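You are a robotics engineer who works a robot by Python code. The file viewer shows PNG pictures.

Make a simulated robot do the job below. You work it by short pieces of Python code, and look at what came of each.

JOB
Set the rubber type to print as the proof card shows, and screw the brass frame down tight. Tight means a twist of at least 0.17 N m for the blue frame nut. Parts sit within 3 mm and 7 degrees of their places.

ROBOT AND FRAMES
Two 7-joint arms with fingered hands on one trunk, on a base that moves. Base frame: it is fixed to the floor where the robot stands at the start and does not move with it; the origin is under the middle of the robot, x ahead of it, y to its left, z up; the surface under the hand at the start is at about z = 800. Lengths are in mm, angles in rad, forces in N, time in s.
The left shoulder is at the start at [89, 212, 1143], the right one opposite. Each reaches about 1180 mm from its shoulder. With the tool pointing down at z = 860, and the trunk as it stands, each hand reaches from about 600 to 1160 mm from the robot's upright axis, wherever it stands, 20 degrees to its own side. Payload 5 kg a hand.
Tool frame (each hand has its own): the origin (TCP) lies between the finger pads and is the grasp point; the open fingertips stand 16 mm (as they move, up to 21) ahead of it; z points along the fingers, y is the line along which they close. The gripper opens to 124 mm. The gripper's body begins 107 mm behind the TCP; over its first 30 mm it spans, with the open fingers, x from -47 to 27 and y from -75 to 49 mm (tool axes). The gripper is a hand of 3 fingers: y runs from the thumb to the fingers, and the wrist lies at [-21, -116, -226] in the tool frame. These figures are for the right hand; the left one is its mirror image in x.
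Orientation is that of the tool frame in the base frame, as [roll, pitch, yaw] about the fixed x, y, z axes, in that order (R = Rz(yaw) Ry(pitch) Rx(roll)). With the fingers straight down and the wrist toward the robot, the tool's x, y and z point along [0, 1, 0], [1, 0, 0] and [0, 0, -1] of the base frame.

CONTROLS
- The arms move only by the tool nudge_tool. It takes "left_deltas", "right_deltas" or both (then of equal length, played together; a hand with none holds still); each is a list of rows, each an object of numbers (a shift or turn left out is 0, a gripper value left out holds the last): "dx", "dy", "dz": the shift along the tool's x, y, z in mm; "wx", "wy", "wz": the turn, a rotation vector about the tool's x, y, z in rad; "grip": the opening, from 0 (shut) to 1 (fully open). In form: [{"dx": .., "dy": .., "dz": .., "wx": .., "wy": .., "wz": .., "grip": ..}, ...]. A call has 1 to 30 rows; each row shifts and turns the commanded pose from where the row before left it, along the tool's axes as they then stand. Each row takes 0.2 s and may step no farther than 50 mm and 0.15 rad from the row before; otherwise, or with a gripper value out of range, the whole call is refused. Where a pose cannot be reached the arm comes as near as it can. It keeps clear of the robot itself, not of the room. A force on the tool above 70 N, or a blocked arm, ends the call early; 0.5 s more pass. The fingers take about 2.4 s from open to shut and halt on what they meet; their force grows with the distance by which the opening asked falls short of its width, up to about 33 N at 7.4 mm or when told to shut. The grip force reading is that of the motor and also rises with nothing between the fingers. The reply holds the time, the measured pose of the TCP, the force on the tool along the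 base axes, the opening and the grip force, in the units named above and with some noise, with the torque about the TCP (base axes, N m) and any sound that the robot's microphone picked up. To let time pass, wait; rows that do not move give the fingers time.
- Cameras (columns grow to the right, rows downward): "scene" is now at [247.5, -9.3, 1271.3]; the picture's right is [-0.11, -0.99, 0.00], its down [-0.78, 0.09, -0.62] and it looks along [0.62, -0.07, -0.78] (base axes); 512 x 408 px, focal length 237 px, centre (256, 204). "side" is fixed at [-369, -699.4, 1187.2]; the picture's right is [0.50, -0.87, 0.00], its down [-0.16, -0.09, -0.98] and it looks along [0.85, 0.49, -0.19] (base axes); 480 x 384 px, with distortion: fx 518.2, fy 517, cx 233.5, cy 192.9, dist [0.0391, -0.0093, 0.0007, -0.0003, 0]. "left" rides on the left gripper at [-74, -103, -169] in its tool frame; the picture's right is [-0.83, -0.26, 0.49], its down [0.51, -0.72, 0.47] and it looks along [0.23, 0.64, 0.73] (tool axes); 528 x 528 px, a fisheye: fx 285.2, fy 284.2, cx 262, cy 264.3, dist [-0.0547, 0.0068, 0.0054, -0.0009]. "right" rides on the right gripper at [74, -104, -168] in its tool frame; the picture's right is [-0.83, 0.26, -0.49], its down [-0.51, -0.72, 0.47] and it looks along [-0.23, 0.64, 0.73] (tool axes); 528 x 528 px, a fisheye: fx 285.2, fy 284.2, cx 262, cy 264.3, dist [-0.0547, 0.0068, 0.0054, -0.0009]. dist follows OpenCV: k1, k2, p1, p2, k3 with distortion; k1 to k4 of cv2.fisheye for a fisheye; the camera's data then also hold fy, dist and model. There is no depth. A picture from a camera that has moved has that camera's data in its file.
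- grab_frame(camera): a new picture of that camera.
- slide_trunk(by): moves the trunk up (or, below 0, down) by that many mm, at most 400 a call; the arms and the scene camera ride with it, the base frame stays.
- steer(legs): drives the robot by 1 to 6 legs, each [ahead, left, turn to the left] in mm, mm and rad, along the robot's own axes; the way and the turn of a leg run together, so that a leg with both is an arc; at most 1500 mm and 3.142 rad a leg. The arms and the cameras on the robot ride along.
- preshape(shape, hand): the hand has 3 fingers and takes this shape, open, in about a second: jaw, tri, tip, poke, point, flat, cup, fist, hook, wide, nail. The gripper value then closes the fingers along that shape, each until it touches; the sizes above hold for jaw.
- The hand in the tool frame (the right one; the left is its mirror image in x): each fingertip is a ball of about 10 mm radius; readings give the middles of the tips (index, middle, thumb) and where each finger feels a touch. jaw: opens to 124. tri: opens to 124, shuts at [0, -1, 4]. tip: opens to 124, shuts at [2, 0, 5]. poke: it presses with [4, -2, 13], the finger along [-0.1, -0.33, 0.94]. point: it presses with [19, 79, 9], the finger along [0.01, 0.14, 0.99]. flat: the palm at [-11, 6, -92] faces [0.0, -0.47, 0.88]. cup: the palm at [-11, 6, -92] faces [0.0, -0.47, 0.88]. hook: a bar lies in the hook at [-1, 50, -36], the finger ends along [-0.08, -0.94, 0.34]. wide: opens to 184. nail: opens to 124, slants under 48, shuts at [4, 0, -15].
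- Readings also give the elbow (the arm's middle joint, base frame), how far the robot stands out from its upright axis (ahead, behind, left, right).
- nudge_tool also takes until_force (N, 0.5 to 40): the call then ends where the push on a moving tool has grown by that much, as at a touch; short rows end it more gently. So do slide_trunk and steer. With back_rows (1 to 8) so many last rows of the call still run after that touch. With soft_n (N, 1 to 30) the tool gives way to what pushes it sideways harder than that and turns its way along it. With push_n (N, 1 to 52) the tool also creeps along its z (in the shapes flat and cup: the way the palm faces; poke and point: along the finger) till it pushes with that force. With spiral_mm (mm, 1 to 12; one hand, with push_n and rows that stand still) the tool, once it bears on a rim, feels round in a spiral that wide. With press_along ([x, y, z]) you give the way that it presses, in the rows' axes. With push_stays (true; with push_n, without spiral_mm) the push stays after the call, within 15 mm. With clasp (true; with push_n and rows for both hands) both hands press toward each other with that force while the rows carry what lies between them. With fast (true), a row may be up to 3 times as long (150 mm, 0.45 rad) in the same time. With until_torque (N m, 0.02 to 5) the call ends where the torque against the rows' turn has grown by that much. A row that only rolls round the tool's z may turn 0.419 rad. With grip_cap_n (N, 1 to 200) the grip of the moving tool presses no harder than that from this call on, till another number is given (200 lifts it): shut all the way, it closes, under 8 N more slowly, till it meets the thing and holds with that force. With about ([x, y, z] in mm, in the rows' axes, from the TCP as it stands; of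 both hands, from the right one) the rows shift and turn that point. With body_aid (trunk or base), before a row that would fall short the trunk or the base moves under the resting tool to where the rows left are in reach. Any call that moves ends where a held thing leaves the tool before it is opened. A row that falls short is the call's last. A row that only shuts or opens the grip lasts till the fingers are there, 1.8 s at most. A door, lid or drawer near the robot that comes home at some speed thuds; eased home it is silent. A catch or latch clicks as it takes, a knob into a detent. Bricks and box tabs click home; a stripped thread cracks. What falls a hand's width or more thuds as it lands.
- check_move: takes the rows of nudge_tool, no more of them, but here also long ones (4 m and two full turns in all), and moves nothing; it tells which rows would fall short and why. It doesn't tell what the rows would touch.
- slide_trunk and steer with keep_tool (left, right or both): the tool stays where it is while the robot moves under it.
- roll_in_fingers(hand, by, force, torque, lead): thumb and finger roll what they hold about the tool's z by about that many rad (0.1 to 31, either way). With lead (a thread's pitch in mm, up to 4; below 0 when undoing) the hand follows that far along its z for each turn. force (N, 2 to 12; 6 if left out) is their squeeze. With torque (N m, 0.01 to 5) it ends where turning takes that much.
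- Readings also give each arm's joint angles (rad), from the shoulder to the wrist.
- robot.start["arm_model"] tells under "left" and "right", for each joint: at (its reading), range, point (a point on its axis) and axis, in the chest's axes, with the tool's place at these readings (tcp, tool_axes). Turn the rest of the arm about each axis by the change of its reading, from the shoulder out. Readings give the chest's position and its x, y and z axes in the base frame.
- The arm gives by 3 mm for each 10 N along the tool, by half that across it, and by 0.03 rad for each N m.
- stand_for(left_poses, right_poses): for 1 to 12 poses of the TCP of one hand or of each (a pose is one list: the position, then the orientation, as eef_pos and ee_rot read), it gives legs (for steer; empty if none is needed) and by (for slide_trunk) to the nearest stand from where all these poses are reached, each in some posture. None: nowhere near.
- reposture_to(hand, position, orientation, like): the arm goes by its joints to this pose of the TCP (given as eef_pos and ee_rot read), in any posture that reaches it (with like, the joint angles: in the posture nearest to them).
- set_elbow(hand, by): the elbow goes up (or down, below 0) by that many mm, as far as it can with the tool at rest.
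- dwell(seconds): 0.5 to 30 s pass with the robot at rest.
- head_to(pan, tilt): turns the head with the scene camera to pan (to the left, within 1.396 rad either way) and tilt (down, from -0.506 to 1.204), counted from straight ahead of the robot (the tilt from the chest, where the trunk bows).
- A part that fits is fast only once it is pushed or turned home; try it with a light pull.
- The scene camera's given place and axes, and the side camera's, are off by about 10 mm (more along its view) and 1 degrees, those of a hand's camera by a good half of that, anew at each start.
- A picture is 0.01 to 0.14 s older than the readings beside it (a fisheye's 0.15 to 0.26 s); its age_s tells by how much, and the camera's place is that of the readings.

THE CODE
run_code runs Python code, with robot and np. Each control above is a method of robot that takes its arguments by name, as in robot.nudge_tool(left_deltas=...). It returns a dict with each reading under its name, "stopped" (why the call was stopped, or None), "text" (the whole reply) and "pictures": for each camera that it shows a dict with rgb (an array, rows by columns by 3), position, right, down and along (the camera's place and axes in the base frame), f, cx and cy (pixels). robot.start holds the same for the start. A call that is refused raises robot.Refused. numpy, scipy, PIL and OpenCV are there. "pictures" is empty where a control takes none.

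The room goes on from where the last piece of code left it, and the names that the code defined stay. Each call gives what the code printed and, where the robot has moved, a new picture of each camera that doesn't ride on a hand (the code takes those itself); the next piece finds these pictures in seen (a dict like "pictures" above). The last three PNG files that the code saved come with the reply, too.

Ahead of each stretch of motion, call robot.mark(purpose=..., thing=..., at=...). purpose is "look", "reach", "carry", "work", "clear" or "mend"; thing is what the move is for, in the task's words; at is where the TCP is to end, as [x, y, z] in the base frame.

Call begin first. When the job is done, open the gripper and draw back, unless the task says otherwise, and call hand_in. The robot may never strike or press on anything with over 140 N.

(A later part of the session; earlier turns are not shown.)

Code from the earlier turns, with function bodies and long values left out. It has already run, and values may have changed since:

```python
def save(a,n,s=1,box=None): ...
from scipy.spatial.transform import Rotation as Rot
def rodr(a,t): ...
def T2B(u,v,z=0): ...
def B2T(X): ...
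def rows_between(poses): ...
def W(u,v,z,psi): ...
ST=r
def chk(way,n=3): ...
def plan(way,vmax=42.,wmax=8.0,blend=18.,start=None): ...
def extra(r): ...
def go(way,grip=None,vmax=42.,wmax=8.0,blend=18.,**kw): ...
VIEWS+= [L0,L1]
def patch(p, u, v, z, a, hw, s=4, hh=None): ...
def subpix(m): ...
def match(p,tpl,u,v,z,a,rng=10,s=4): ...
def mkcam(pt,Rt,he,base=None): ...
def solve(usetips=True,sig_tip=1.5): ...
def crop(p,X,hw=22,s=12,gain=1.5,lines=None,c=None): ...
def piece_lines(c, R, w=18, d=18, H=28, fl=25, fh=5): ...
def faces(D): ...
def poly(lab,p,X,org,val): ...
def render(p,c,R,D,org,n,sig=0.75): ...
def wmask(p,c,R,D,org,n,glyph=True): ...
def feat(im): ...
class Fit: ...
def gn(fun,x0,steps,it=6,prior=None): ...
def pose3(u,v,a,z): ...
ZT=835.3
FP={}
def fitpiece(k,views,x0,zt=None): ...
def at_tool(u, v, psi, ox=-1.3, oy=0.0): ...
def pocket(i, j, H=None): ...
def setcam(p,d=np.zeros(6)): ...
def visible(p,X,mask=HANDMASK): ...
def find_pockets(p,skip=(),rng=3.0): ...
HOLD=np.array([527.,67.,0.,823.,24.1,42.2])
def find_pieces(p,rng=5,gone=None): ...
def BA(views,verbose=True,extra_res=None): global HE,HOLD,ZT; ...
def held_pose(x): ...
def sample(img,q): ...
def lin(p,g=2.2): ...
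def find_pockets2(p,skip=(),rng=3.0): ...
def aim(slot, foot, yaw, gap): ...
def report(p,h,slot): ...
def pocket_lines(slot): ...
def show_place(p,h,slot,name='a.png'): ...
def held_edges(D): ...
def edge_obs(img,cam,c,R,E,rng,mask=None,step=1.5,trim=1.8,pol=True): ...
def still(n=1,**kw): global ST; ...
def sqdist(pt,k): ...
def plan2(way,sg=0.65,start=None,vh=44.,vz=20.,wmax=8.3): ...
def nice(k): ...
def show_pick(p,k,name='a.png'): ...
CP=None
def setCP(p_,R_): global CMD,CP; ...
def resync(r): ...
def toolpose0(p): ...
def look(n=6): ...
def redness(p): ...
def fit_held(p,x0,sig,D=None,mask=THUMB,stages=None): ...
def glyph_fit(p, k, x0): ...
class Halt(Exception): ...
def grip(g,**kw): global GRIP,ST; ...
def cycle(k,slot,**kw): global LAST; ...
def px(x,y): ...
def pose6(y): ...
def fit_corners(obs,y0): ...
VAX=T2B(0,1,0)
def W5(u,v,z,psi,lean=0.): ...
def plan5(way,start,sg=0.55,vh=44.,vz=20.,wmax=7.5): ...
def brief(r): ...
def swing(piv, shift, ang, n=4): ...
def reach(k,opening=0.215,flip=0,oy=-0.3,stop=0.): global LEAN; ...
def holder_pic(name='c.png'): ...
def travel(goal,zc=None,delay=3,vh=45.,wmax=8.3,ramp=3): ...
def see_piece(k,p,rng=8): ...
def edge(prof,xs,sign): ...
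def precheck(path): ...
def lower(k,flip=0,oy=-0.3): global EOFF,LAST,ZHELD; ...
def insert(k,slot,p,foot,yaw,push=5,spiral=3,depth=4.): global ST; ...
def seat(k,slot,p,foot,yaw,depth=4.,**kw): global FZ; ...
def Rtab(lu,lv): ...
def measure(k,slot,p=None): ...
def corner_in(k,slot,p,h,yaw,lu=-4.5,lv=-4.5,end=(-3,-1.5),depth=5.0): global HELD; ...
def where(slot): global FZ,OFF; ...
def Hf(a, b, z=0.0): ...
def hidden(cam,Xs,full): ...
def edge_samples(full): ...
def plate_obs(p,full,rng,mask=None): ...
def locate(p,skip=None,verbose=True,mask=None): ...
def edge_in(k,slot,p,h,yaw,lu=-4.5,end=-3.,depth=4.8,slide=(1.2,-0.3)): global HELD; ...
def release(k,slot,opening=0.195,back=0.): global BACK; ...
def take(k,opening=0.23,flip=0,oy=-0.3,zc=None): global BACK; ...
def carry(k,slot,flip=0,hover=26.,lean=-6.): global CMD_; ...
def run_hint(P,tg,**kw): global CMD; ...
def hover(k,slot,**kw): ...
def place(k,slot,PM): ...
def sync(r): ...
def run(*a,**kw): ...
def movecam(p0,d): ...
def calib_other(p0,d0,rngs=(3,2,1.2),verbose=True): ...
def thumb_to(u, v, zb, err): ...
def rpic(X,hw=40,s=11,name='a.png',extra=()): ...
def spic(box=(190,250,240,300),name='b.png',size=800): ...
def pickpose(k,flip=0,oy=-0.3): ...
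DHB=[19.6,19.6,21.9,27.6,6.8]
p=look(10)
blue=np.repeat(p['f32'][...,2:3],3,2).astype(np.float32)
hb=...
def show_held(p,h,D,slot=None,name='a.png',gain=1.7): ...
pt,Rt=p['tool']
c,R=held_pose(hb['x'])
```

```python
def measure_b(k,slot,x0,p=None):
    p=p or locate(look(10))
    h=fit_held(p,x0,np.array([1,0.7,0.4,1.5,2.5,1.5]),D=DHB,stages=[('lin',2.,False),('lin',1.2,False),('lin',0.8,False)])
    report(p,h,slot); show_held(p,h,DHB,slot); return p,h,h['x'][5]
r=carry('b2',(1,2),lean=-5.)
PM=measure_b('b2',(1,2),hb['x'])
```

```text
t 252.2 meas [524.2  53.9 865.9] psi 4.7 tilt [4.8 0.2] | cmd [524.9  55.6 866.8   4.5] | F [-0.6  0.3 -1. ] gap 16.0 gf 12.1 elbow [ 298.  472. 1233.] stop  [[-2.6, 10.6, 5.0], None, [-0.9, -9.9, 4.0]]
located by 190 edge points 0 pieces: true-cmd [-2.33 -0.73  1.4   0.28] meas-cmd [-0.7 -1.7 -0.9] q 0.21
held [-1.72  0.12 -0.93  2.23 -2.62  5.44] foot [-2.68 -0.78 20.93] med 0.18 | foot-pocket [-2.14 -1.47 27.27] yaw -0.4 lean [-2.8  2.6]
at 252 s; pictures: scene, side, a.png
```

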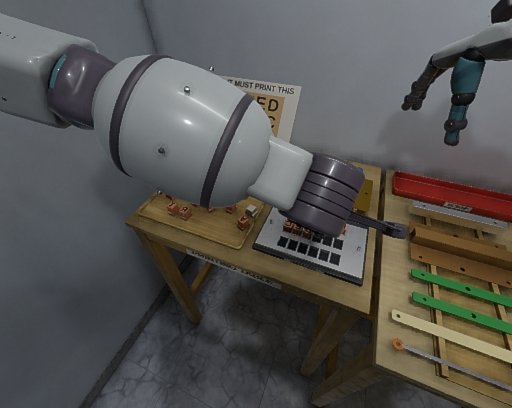

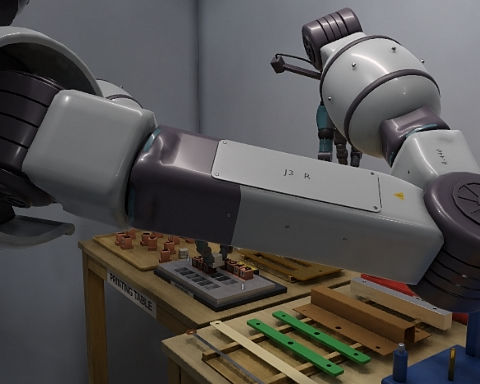

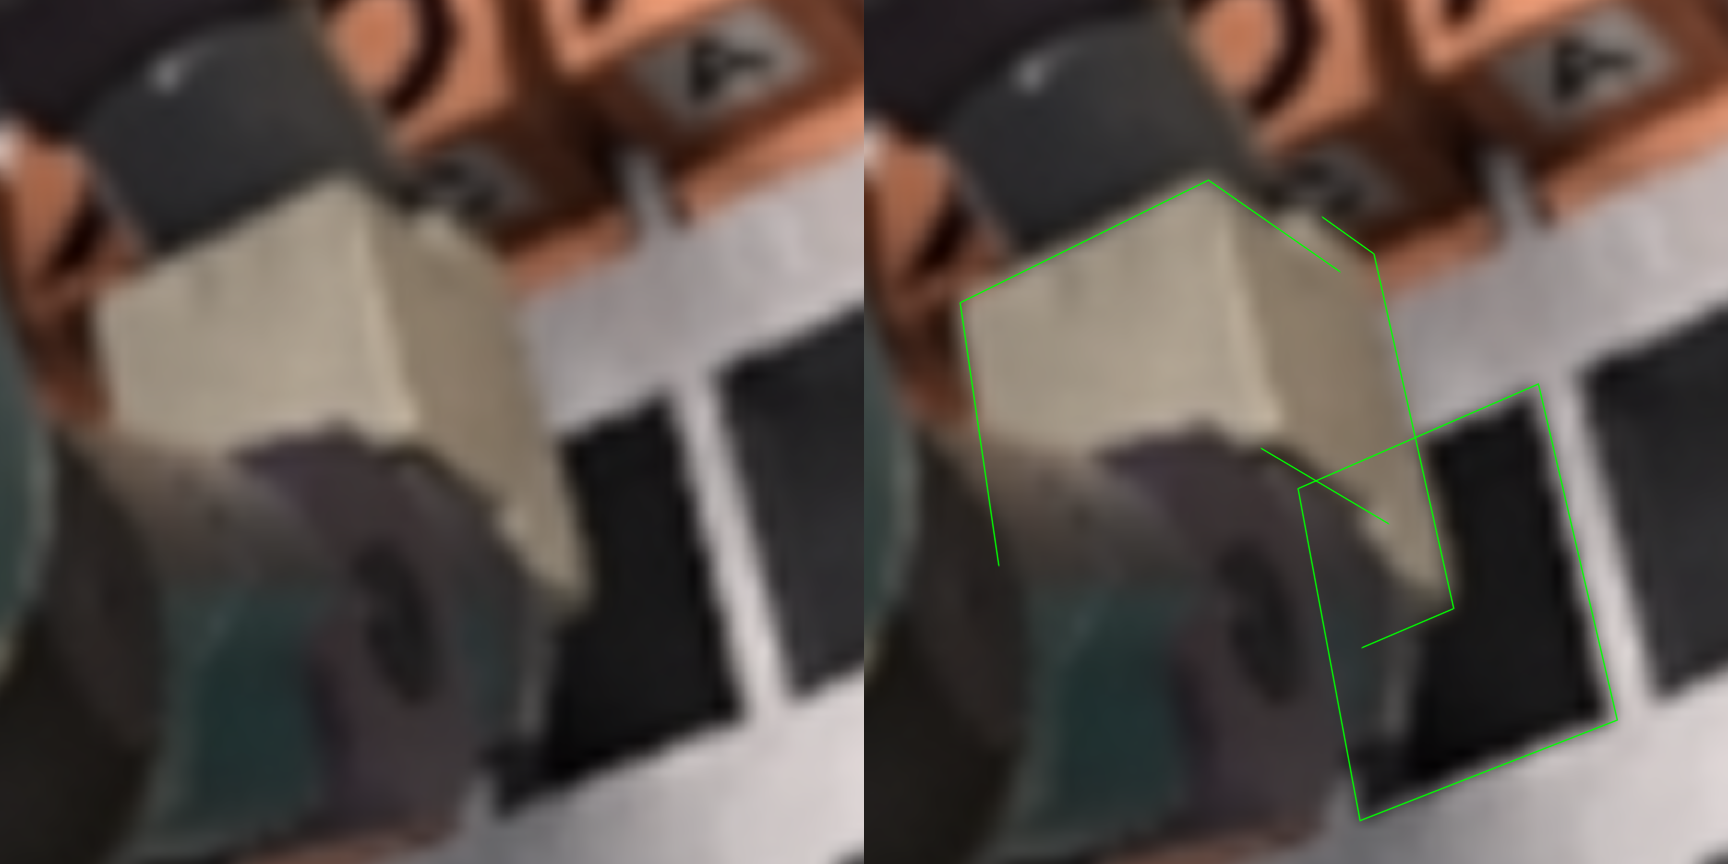

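```python
def edge_in(k,slot,p,h,yaw,lu=-4.5,end=-3.,depth=4.8,slide=(1.2,-0.3)):
    global HELD
    x=h['x'].copy()
    Rh=held_pose([0,0,0,0.8*x[3],0.8*x[4],yaw])[1]; corner=h['foot']+Rh@np.array([-14,-10,0.3]); HELD=(corner,Rh)
    errp=0.95*(p['tool'][0]-CP[0]); errR=p['tool'][1]@CP[1].T
    nom=T2B(*pocket(*slot))+Rtab(0,0)@np.array([-14,-10,0.])
    h0=B2T(p['tool'][0]+p['tool'][1]@corner)[2]-HOLD[3]
    if h0>10: errp=errp+T2B(-0.4,-0.1,0)
    def pose(ou,hz,a):
        Rt=Rtab(a,0)@Rh.T; return (nom+T2B(ou,0,hz)-Rt@corner-errp,errR.T@Rt)
    s0,s1=slide; path=[CP]
    if h0>10:
        first=pose(s0*0.5,h0-5,lu); path+=[((CP[0]+first[0])/2,Rot.from_matrix(np.array([CP[1],first[1]])).mean().as_matrix()),first]
        path+=[pose(s0,z,lu) for z in np.linspace(h0-5,3,5)[1:]]
    else: path+=[pose(s0,min(h0,2.5),lu)]
    path+=[pose(s0,1.0,lu),pose(s0,-0.6,lu),pose((s0+s1)/2,-1.5,lu),pose(s1,-2.3,lu),pose(s1,-(2.3+depth)/2,(lu+end)/2),pose(s1*0.7,-depth,end)]
    r=run(path,until_force=4)
    return where(slot)
edge_in('b2',(1,2),*PM,lu=-4.5,end=-1.5,depth=3.5)
print(ST['left_fingertips']); spic((195,250,245,300),'c.png')
```

```text
t 254.3 meas [527.2  55.1 842.8] psi 4.9 tilt [6.  1.8] | cmd [528.   56.4 842.8   4.9] | F [0.3 0.3 0.4] gap 16.3 gf 12.1 elbow [ 307.  461. 1222.] stop stopped in row 8 (left hand): the force on the tool changed by as much as w {'left_touch': [[-1.9, 10.7, 5.6], None, [-0.9, -10.6, 4.6]]}
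  corner off [1.6 0.4 1.5] foot middle z 2.5 lean [-4.5  0.2] true-cmd [-2.1 -0.4  0.4] n 14 0
[[-1.5, 16.9, 5.3], [11.6, -3.6, -70.0], [-1.3, -17.1, 2.9]]
at 254 s; pictures: scene, side, b.png, c.png
```

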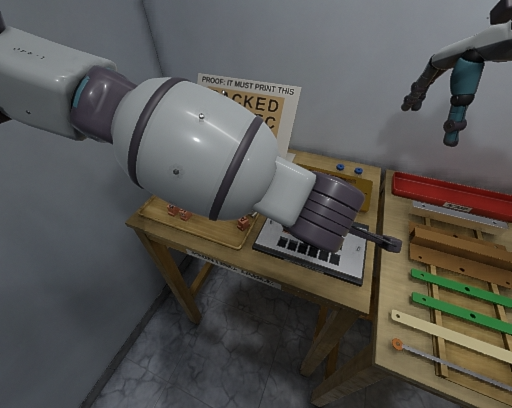

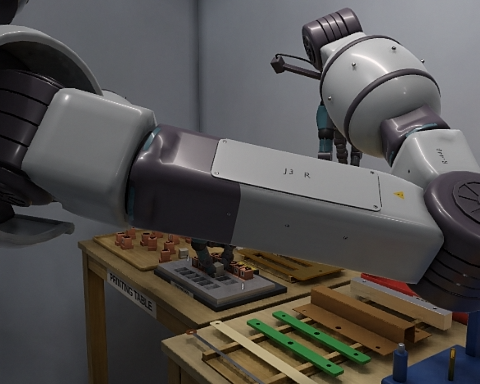

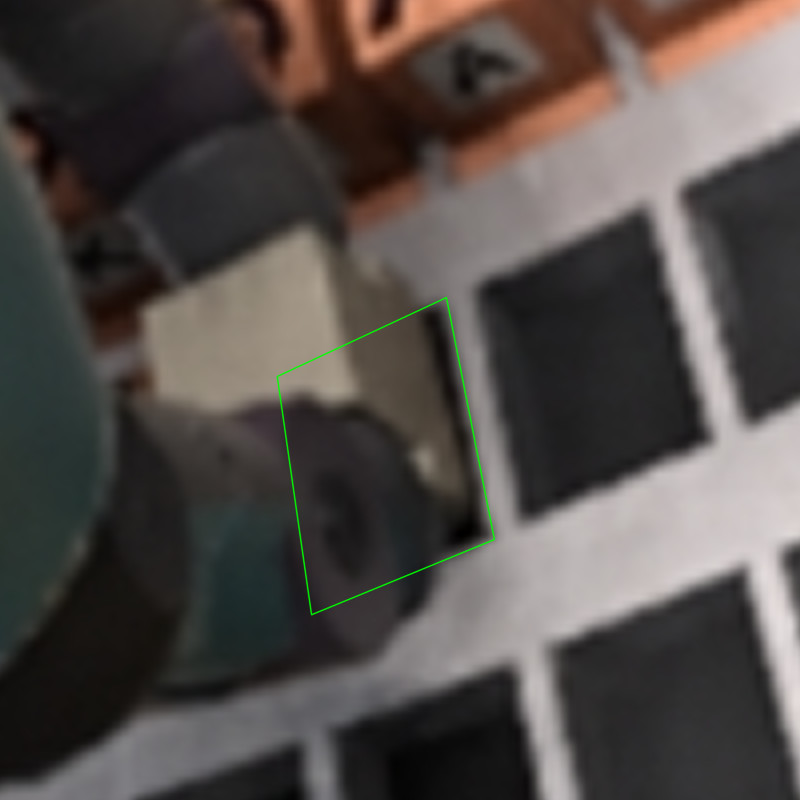

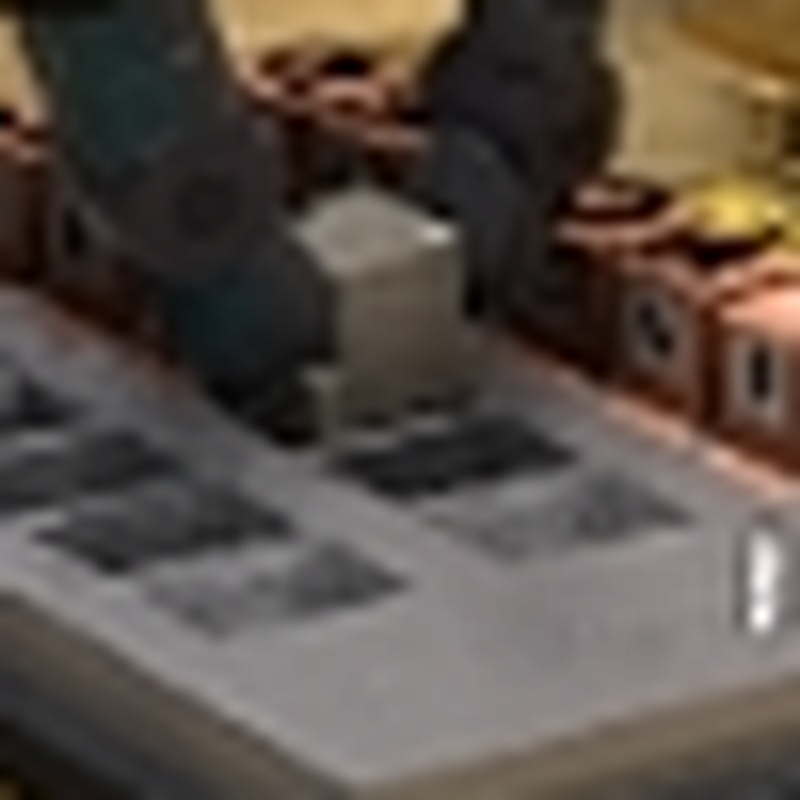

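```python
PM=measure_b('b2',(1,2),PM[1]['x'])
print(ST['text'][:900])
R_=rpic(T2B(526,54,830),30,14,'c.png',extra=pocket_lines((1,2)))
```

```text
located by 174 edge points 0 pieces: true-cmd [-2.12 -0.39  0.36  0.13] meas-cmd [-0.8 -1.2  0. ] q 0.21
held [-1.84  0.4  -0.9   1.97 -0.67  4.18] foot [-2.07 -0.36 20.98] med 0.13 | foot-pocket [2.02 0.96 2.24] yaw 1.1 lean [-4.2 -1.2]
t: 254.3
left_eef_pos: [499.6, -177.2, 842.8]
left_ee_rot: [3.034, -0.023, 1.213]
left_contact_force: [0.4, 0.1, 0.4]
left_torque: [0.02, 0.01, 0.02]
left_finger_gap: 16.3
left_finger_force: 12.1
left_shape: tip
left_fingertips: [[-1.5, 16.9, 5.3], [11.6, -3.6, -70.0], [-1.3, -17.1, 2.9]]
left_touch: [[-1.9, 10.7, 5.6], -, [-0.9, -10.6, 4.6]]
left_joint angles: [2.353, 0.265, -1.955, 2.196, 0.744, -1.297, 1.801]
left_elbow: [475.7, 284.0, 1221.8]
right_eef_pos: [606.0, -388.9, 1052.3]
right_ee_rot: [-3.141, -0.001, 1.571]
right_contact_force: [0.9, -0.4, 0.1]
right_torque: [-0.01, -0.04, 0.01]
right_finger_gap: 123.7
right_finger_force: 0.0
right_shape: jaw
right_fingertips: [[9.5, 71.7, 4.3], [-16.6, 72.2, 5.7], [0.5, -71.8, 2.1]]
right_joint angles: [1.534, 1.121, -0.478, 2.075, -2.012, 1.658, -2.482]
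right_elbow: [209.9, -656.4, 1037.8]
left joints allow a turn about the tool's z of:
at 254 s; pictures: a.png, c.png
```

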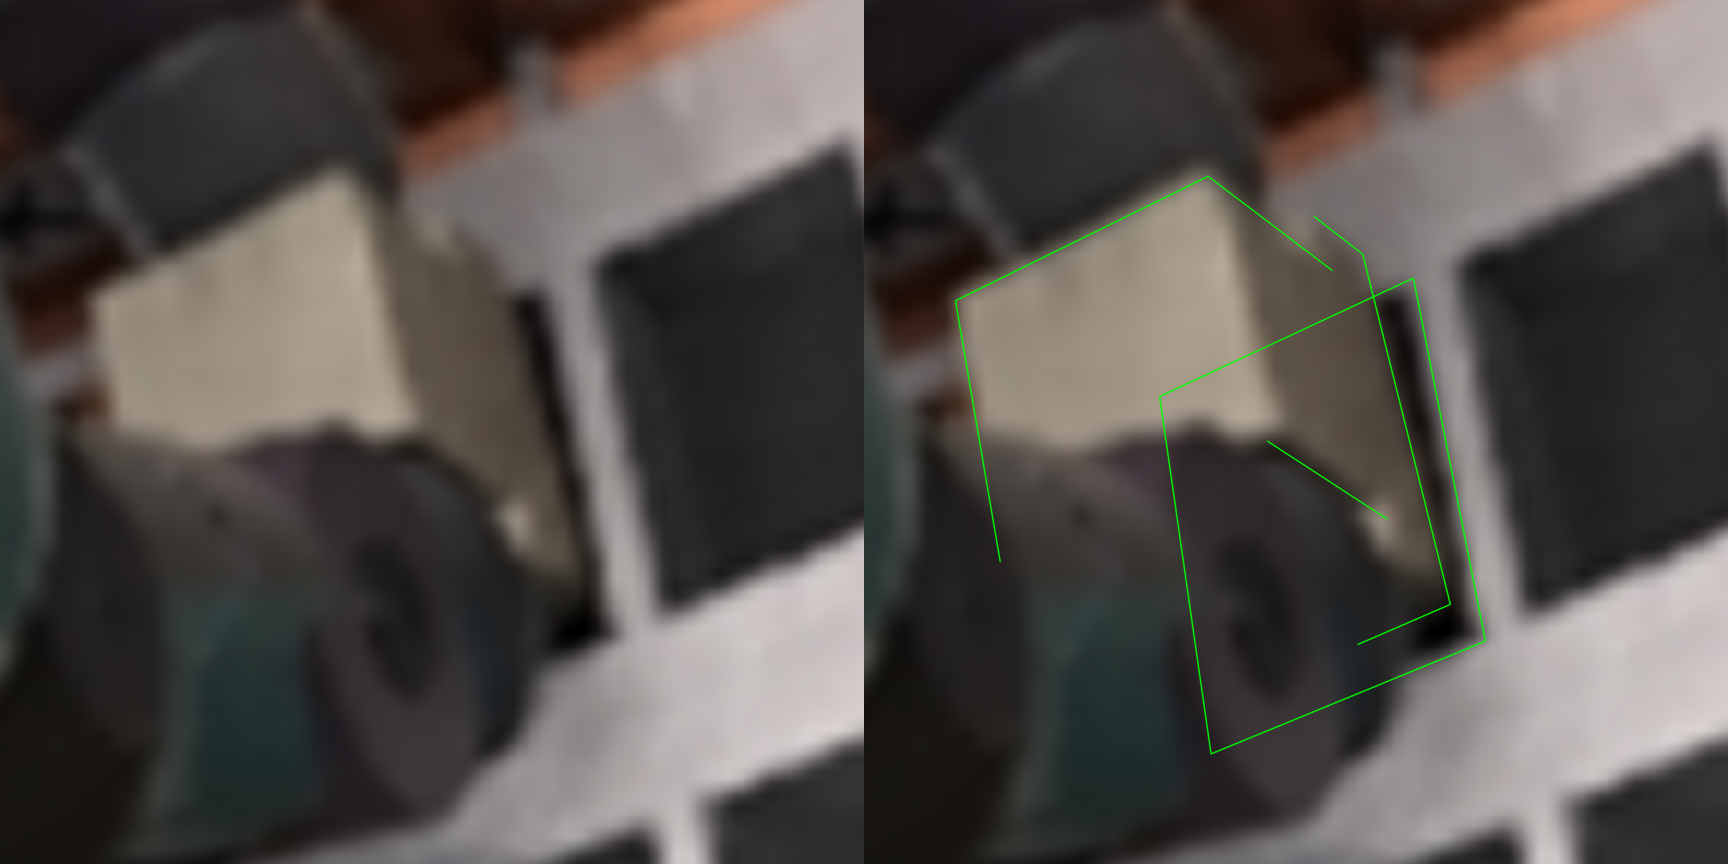

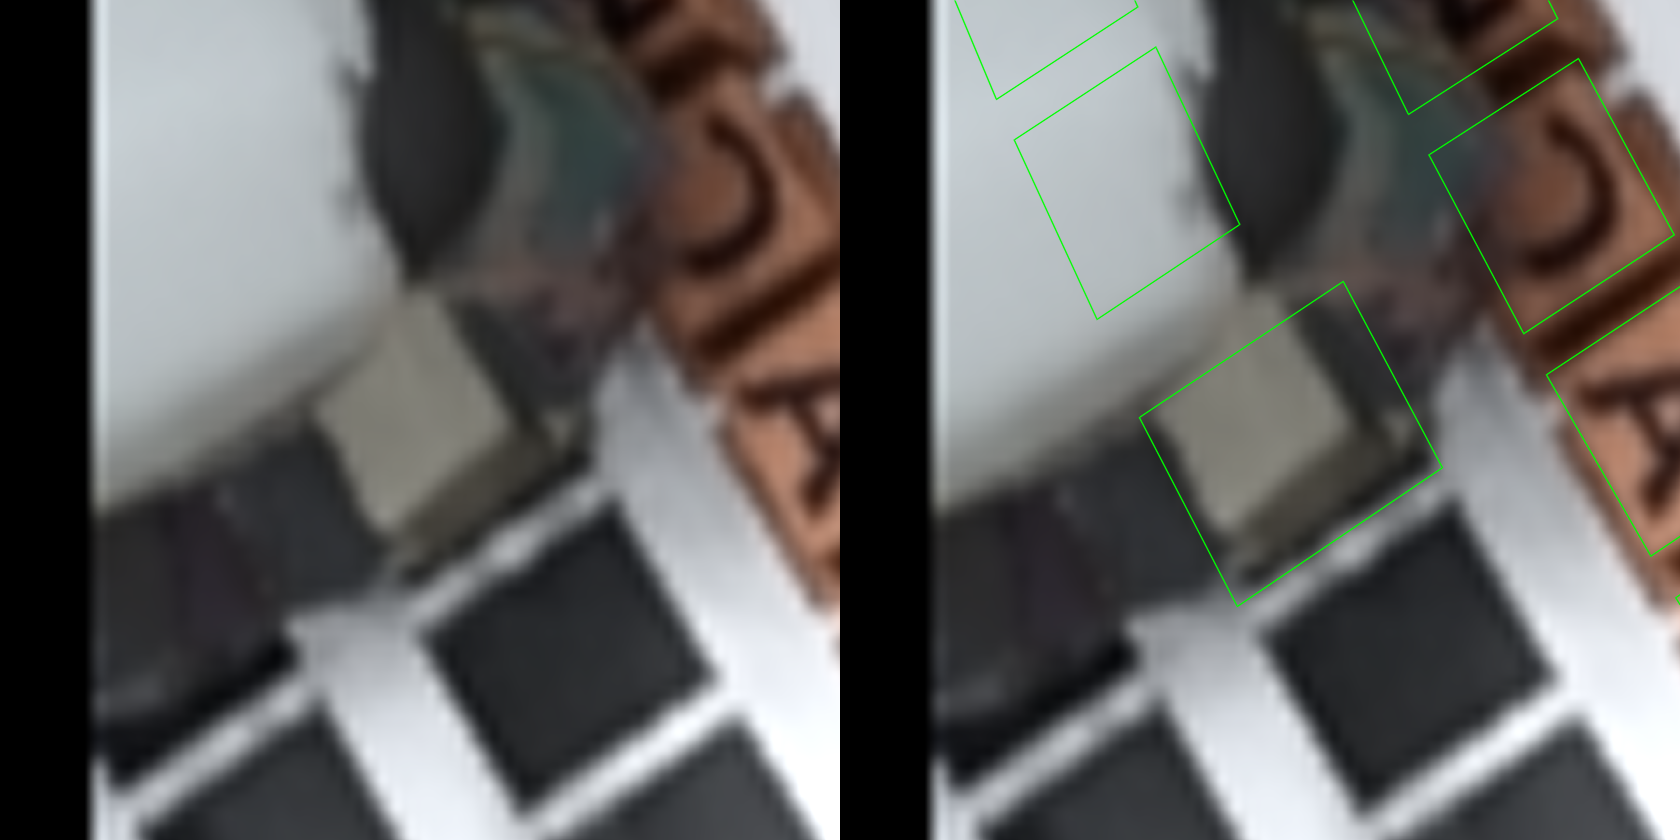

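```python
edge_in('b2',(1,2),*PM,lu=-4.5,end=-1.5,depth=3.5,slide=(0.9,-0.3))
print(ST['left_fingertips']); spic((195,250,245,300),'c.png')
```

```text
t 255.7 meas [525.3  55.5 843.3] psi 4.1 tilt [6.1 0.7] | cmd [527.5  55.9 841.6   3.8] | F [-0.2 -0.5  0. ] gap 16.4 gf 12.2 elbow [ 298.  466. 1218.] stop stopped in row 5 (left hand): the force on the tool changed by as much as w {'left_touch': [[-1.7, 10.7, 4.9], None, [-1.2, -10.4, 4.1]]}
  corner off [1.  0.6 0.4] foot middle z 1.5 lean [-4.6 -0.1] true-cmd [-2.7  0.3  0.5] n 14 0
[[-1.5, 16.9, 5.3], [11.6, -3.6, -70.0], [-1.3, -17.1, 2.9]]
at 256 s; pictures: scene, side, b.png, c.png
```

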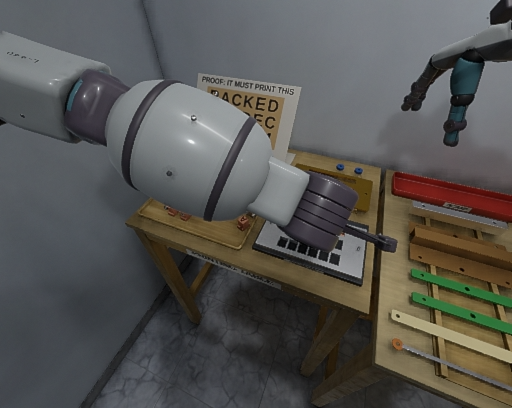

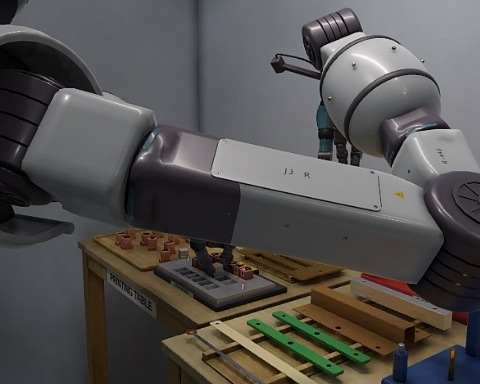

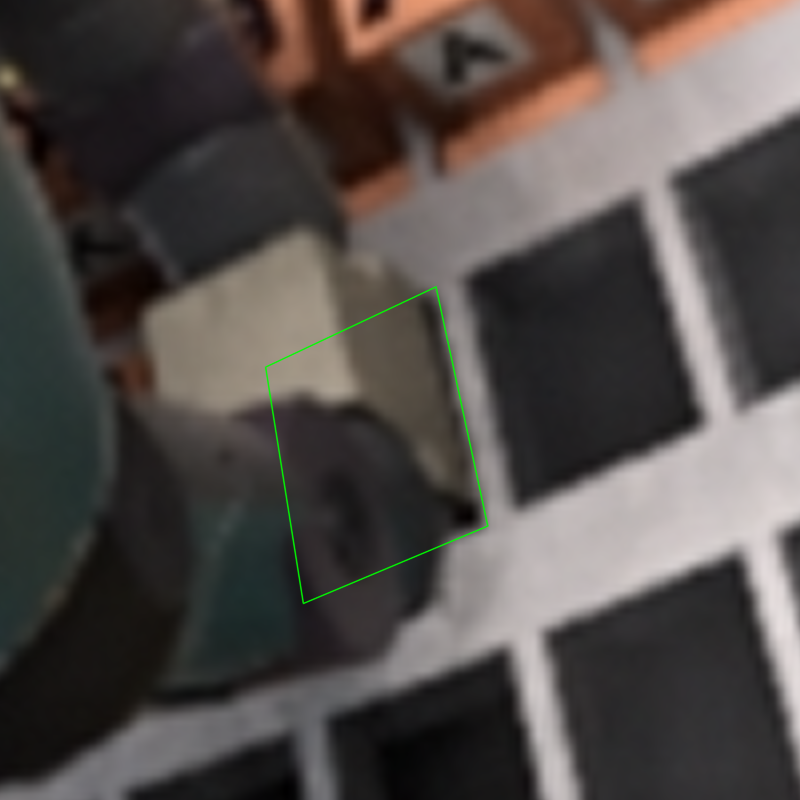

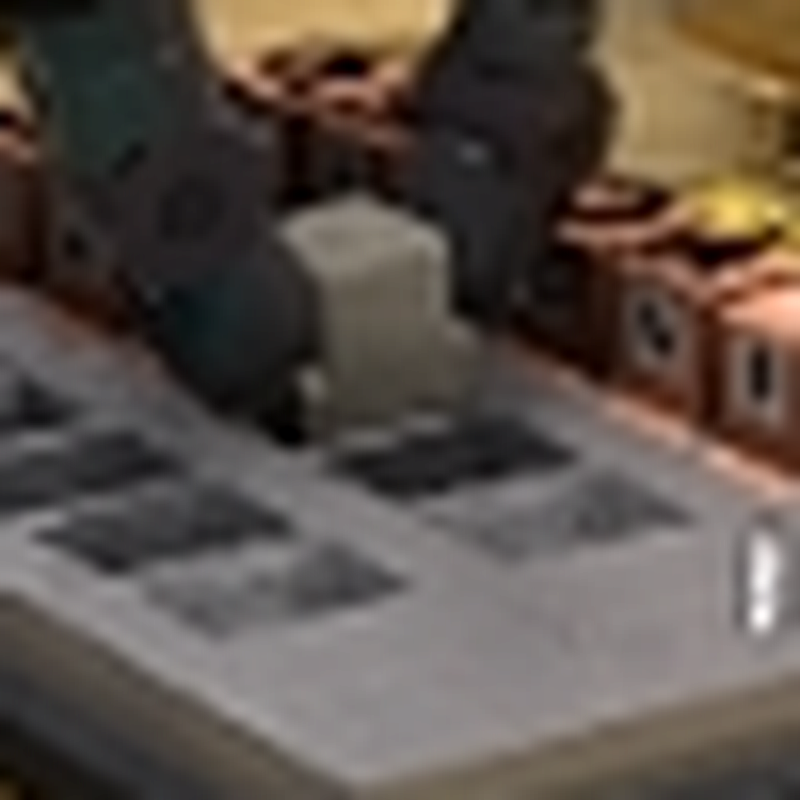

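```python
PM=measure_b('b2',(1,2),PM[1]['x'])
def edge_in(k,slot,p,h,yaw,lu=-4.5,end=-3.,depth=4.8,slide=(1.2,-0.3),dv=0.):
    global HELD
    x=h['x'].copy()
    Rh=held_pose([0,0,0,0.8*x[3],0.8*x[4],yaw])[1]; corner=h['foot']+Rh@np.array([-14,-10,0.3]); HELD=(corner,Rh)
    errp=0.95*(p['tool'][0]-CP[0]); errR=p['tool'][1]@CP[1].T
    nom=T2B(*pocket(*slot))+Rtab(0,0)@np.array([-14,-10,0.])
    h0=B2T(p['tool'][0]+p['tool'][1]@corner)[2]-HOLD[3]
    if h0>10: errp=errp+T2B(-0.4,-0.1,0)
    def pose(ou,hz,a):
        Rt=Rtab(a,0)@Rh.T; return (nom+T2B(ou,dv,hz)-Rt@corner-errp,errR.T@Rt)
    s0,s1=slide; path=[CP]
    if h0>10:
        first=pose(s0*0.5,h0-5,lu); path+=[((CP[0]+first[0])/2,Rot.from_matrix(np.array([CP[1],first[1]])).mean().as_matrix()),first]
        path+=[pose(s0,z,lu) for z in np.linspace(h0-5,3,5)[1:]]
    else: path+=[pose(s0,min(max(h0,1.5),2.5),lu)]
    path+=[pose(s0,1.0,lu),pose(s0,-0.6,lu),pose((s0+s1)/2,-1.5,lu),pose(s1,-2.3,lu),pose(s1,-(2.3+depth)/2,(lu+end)/2),pose(s1*0.7,-depth,end)]
    r=run(path,until_force=4)
    return where(slot)
```

```text
located by 173 edge points 0 pieces: true-cmd [-2.69  0.27  0.52  0.14] meas-cmd [-2.3 -0.3  1.7] q 0.20
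held [-1.78  0.09 -0.99  1.95 -7.75  5.34] foot [-4.69 -0.79 20.69] med 0.18 | foot-pocket [ 0.7  -1.98  1.46] yaw -1.1 lean [-4.4  7.1]
at 256 s; pictures: a.png
```

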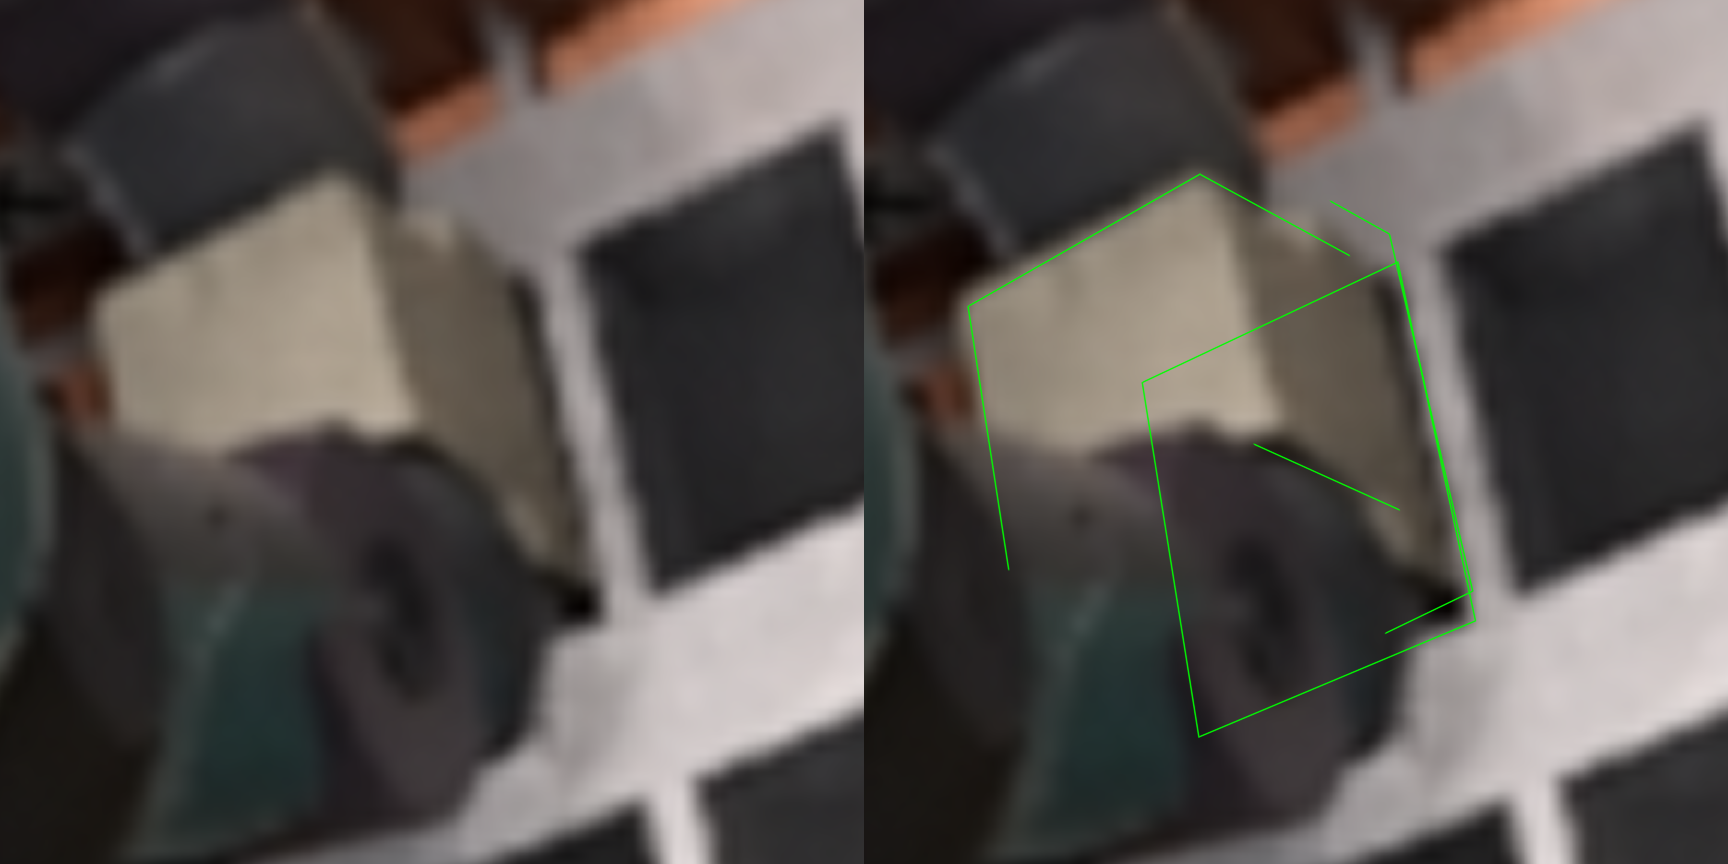

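```python
def measure_b(k,slot,x0,p=None):
    p=p or locate(look(10)); f=p['f32'].astype(np.float32)
    # grey-yellow rubber: brighter than the pocket and the fingers, yellower than the plate
    y=f[...,1]-np.clip(f[...,2]-0.86*f[...,1],0,None)*5-np.clip(f[...,0]-1.2*f[...,1],0,None)*2
    y=np.repeat(np.clip(y,0,None)[...,None],3,2).astype(np.float32)
    h=fit_held(p,x0,np.array([1,0.7,0.4,1.5,2.0,1.5]),D=DHB,stages=[(y,2.,True),(y,1.2,True),('lin',0.6,False)])
    report(p,h,slot); show_held(p,h,DHB,slot); return p,h,h['x'][5]
PM=measure_b('b2',(1,2),[-1.84,0.4,-0.9,1.97,-0.67,4.18],PM[0])
```

```text
held [-1.78  0.4  -0.77  2.04 -0.58  4.61] foot [-1.97 -0.38 21.12] med 0.15 | foot-pocket [0.95 0.77 1.09] yaw -0.2 lean [-4.2 -0. ]
at 256 s; pictures: a.png
```

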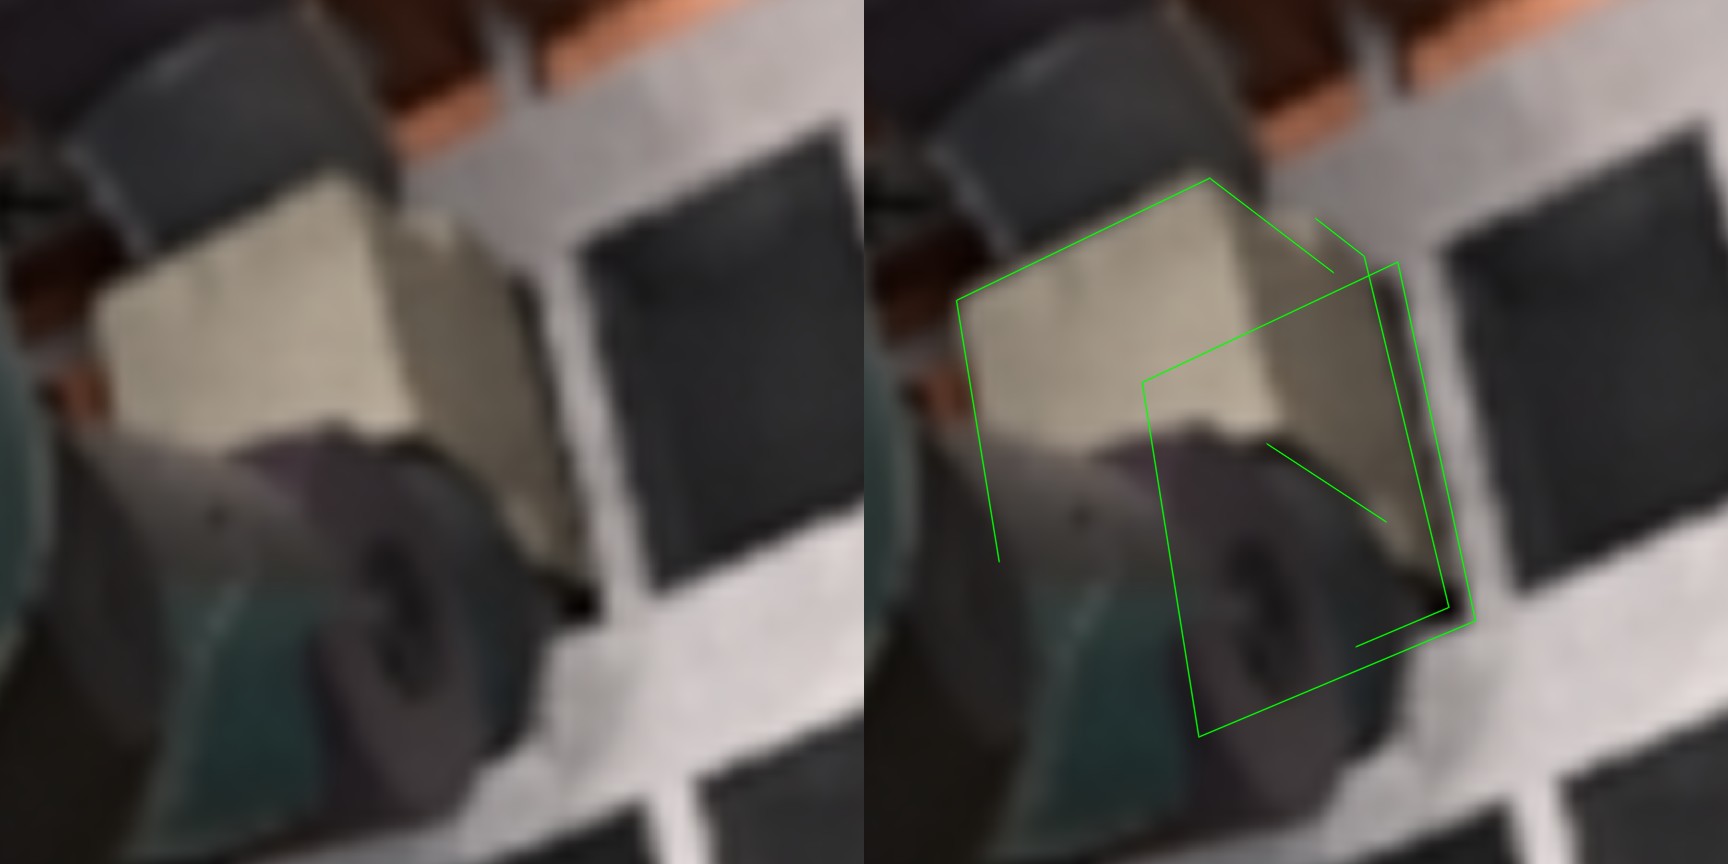

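```python
edge_in('b2',(1,2),*PM,lu=-4.5,end=-1.5,depth=3.5,slide=(0.9,-0.3),dv=-0.45)
print(ST['left_fingertips']); spic((195,250,245,300),'c.png')
```

```text
t 257.2 meas [527.7  55.3 843.1] psi 4.0 tilt [6.1 0.8] | cmd [528.7  54.7 842.4   4.2] | F [-1.7 -0.6  3.5] gap 16.7 gf 12.3 elbow [ 301.  469. 1218.] stop stopped in row 5 (left hand): the force on the tool changed by as much as w {'left_touch': [[-1.4, 11.0, 6.4], None, [-1.1, -10.2, 4.0]]}
  corner off [1.9 0.5 0.1] foot middle z 1.3 lean [-4.6 -0.1] true-cmd [-2.9  1.1 -0.4] n 14 0
[[-1.5, 16.9, 5.3], [11.6, -3.6, -70.0], [-1.3, -17.1, 2.9]]
at 257 s; pictures: scene, side, b.png, c.png
```

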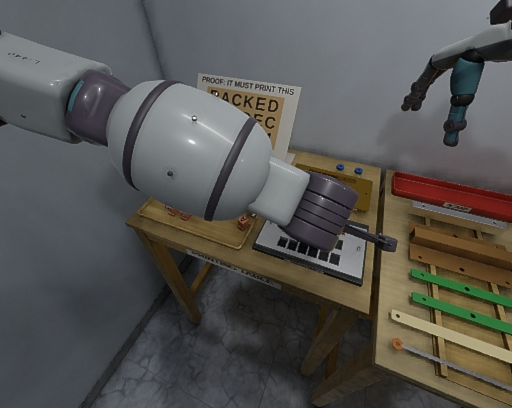

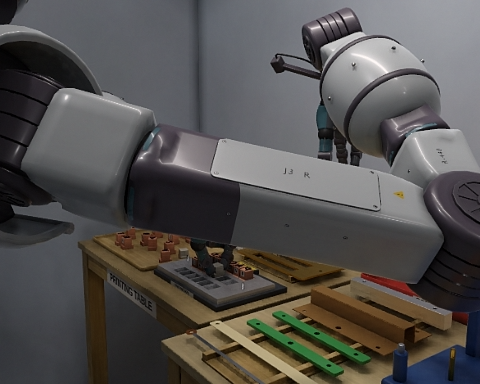

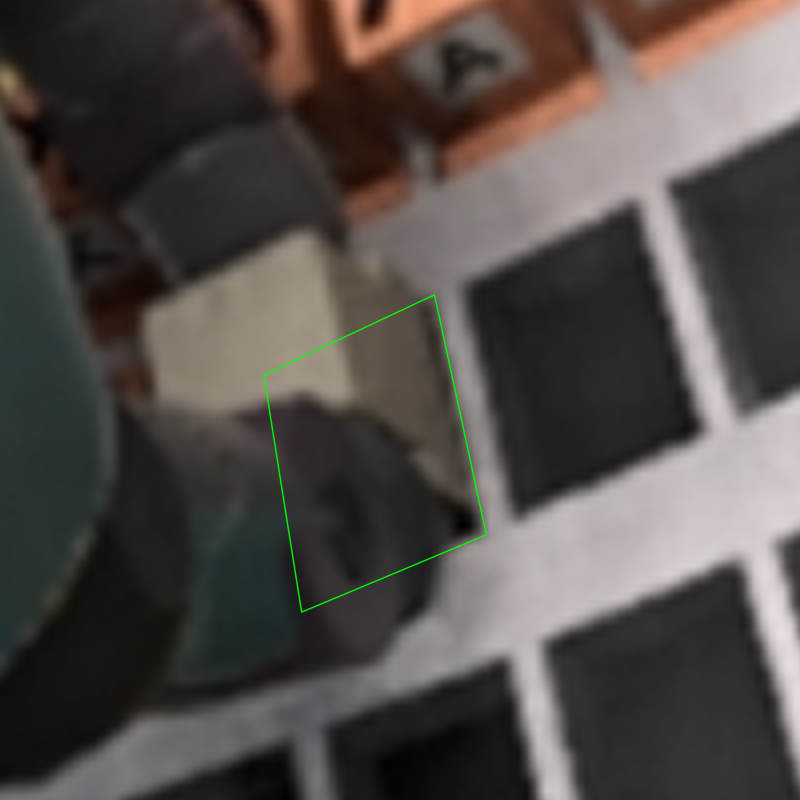

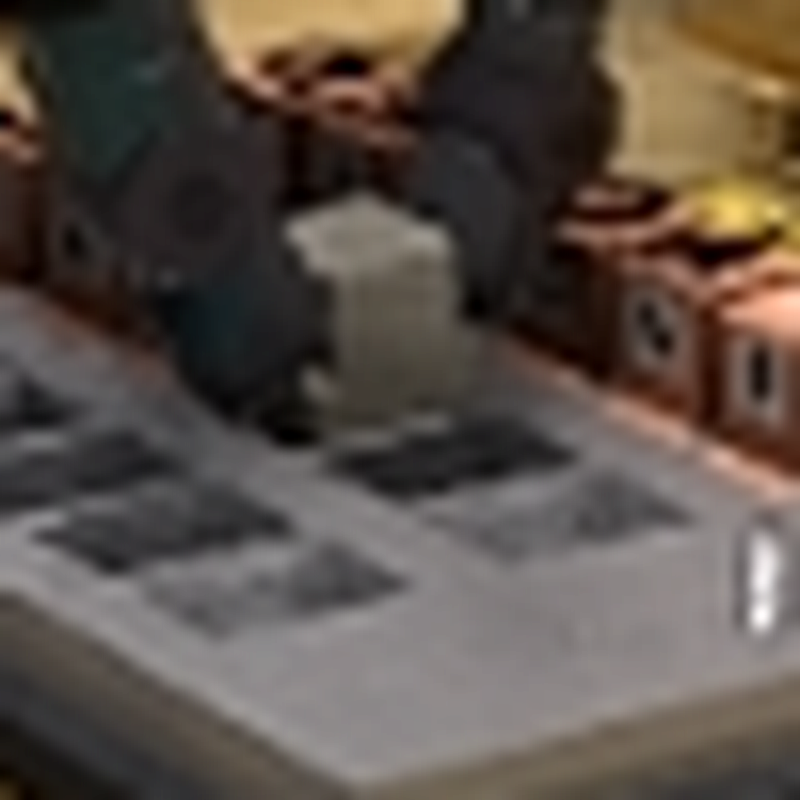

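```python
def relin(steps,**kw):
    # steps: (du,dv,dz,lean) of the foot's near corner from the pose as commanded
    corner,Rh=HELD; P0,R0=CP; c0=P0+R0@corner; path=[CP]
    for du,dv,dz,a in steps:
        Rt=rodr(VAX,np.radians(a))@R0; path.append((c0+T2B(du,dv,dz)-Rt@corner,Rt))
    return run(path,until_force=kw.get('f',4))
r=relin([(-0.3,-0.4,1.4,0),(-1.0,-1.0,1.4,0),(-1.2,-1.0,0.2,0),(-1.5,-1.0,-0.8,0),(-2.2,-0.9,-1.6,0),(-2.7,-0.8,-2.2,0.8),(-2.6,-0.8,-2.8,1.9),(-2.5,-0.8,-3.3,3)])
where((1,2)); spic((195,250,245,300),'c.png')
```

```text
t 258.8 meas [527.2  54.1 842.3] psi 4.1 tilt [6.1 0.7] | cmd [527.5  53.7 842.    4.2] | F [1.  0.  1.6] gap 16.6 gf 12.1 elbow [ 298.  467. 1213.] stop stopped in row 5 (left hand): the force on the tool changed by as much as w {'left_touch': [[-2.6, 11.4, 6.0], None, [-0.3, -9.5, 3.1]]}
  corner off [ 1.8 -0.8  0.5] foot middle z 1.6 lean [-4.6 -0.2] true-cmd [-1.8  0.9  0.4] n 14 0
at 259 s; pictures: scene, side, b.png, c.png
```

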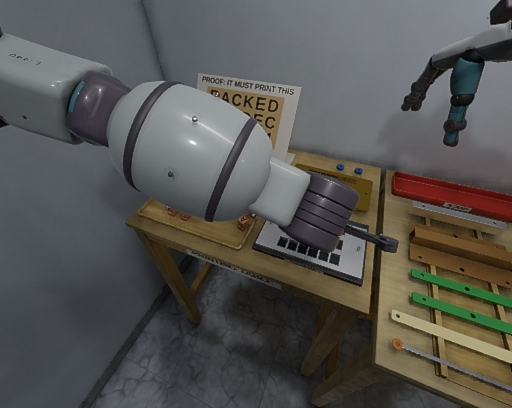

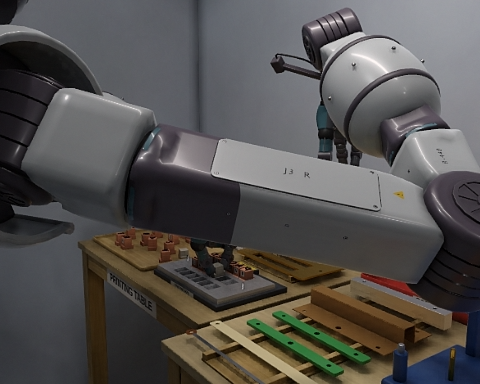

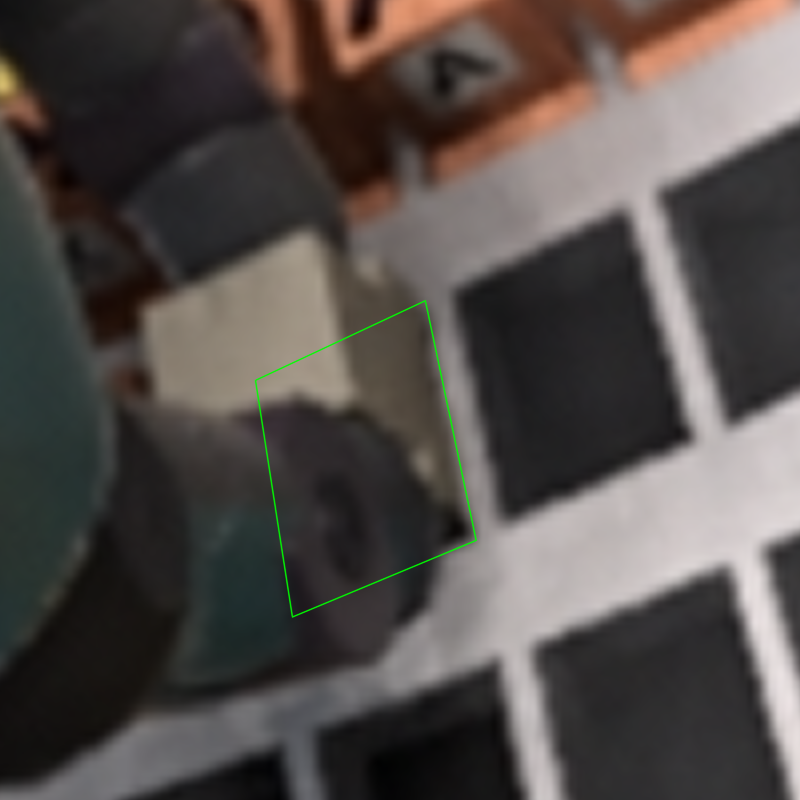

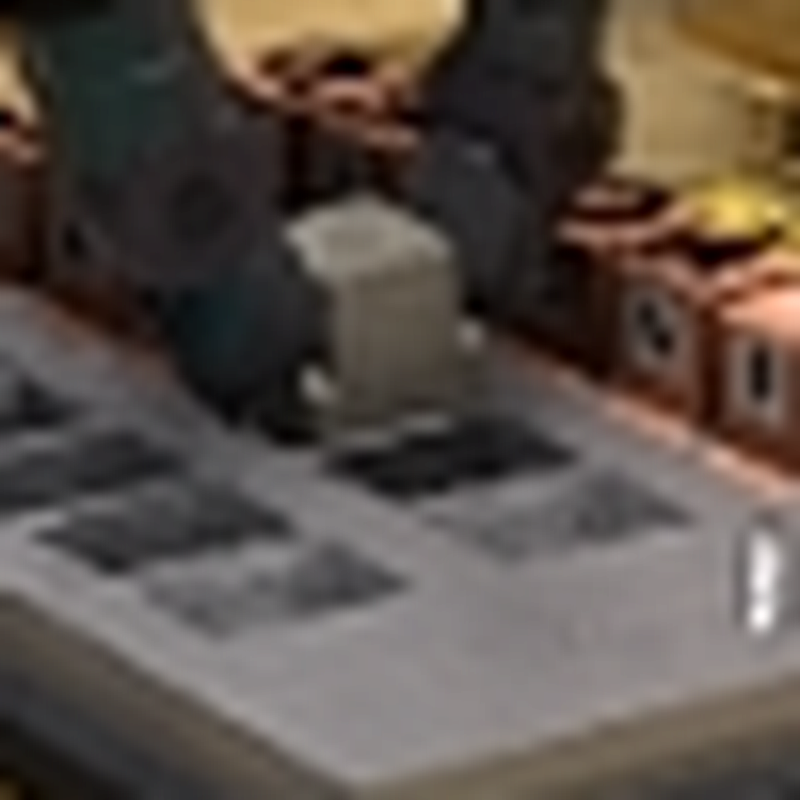

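```python
r=still(1,push_n=4,spiral_mm=2.5); resync(r)
print(brief(r),r.get('left_touch'),r['stopped'],[l for l in r['text'].split('\n') if 'spiral' in l or 'first touch' in l])
where((1,2)); spic((195,250,245,300),'c.png')
```

```text
t 275.4 meas [527.2  52.5 838.5] psi 3.4 tilt [0.8 0.7] | cmd [527.2  52.5 838.5   3.4] | F [-0.1  0.9  5.5] gap 15.6 gf 12.1 elbow [ 301.  469. 1200.] stop  [[-2.4, 9.0, 4.8], None, [-1.9, -14.0, 7.4]] None ['the left tool went since the first touch: [0.0, -1.0, -3.8]']
  corner off [ 0.  -1.6 -2.1] foot middle z -2.3 lean [ 0.8 -0.2] true-cmd [-1.1  1.1  0.1] n 14 0
at 275 s; pictures: scene, side, b.png, c.png
```

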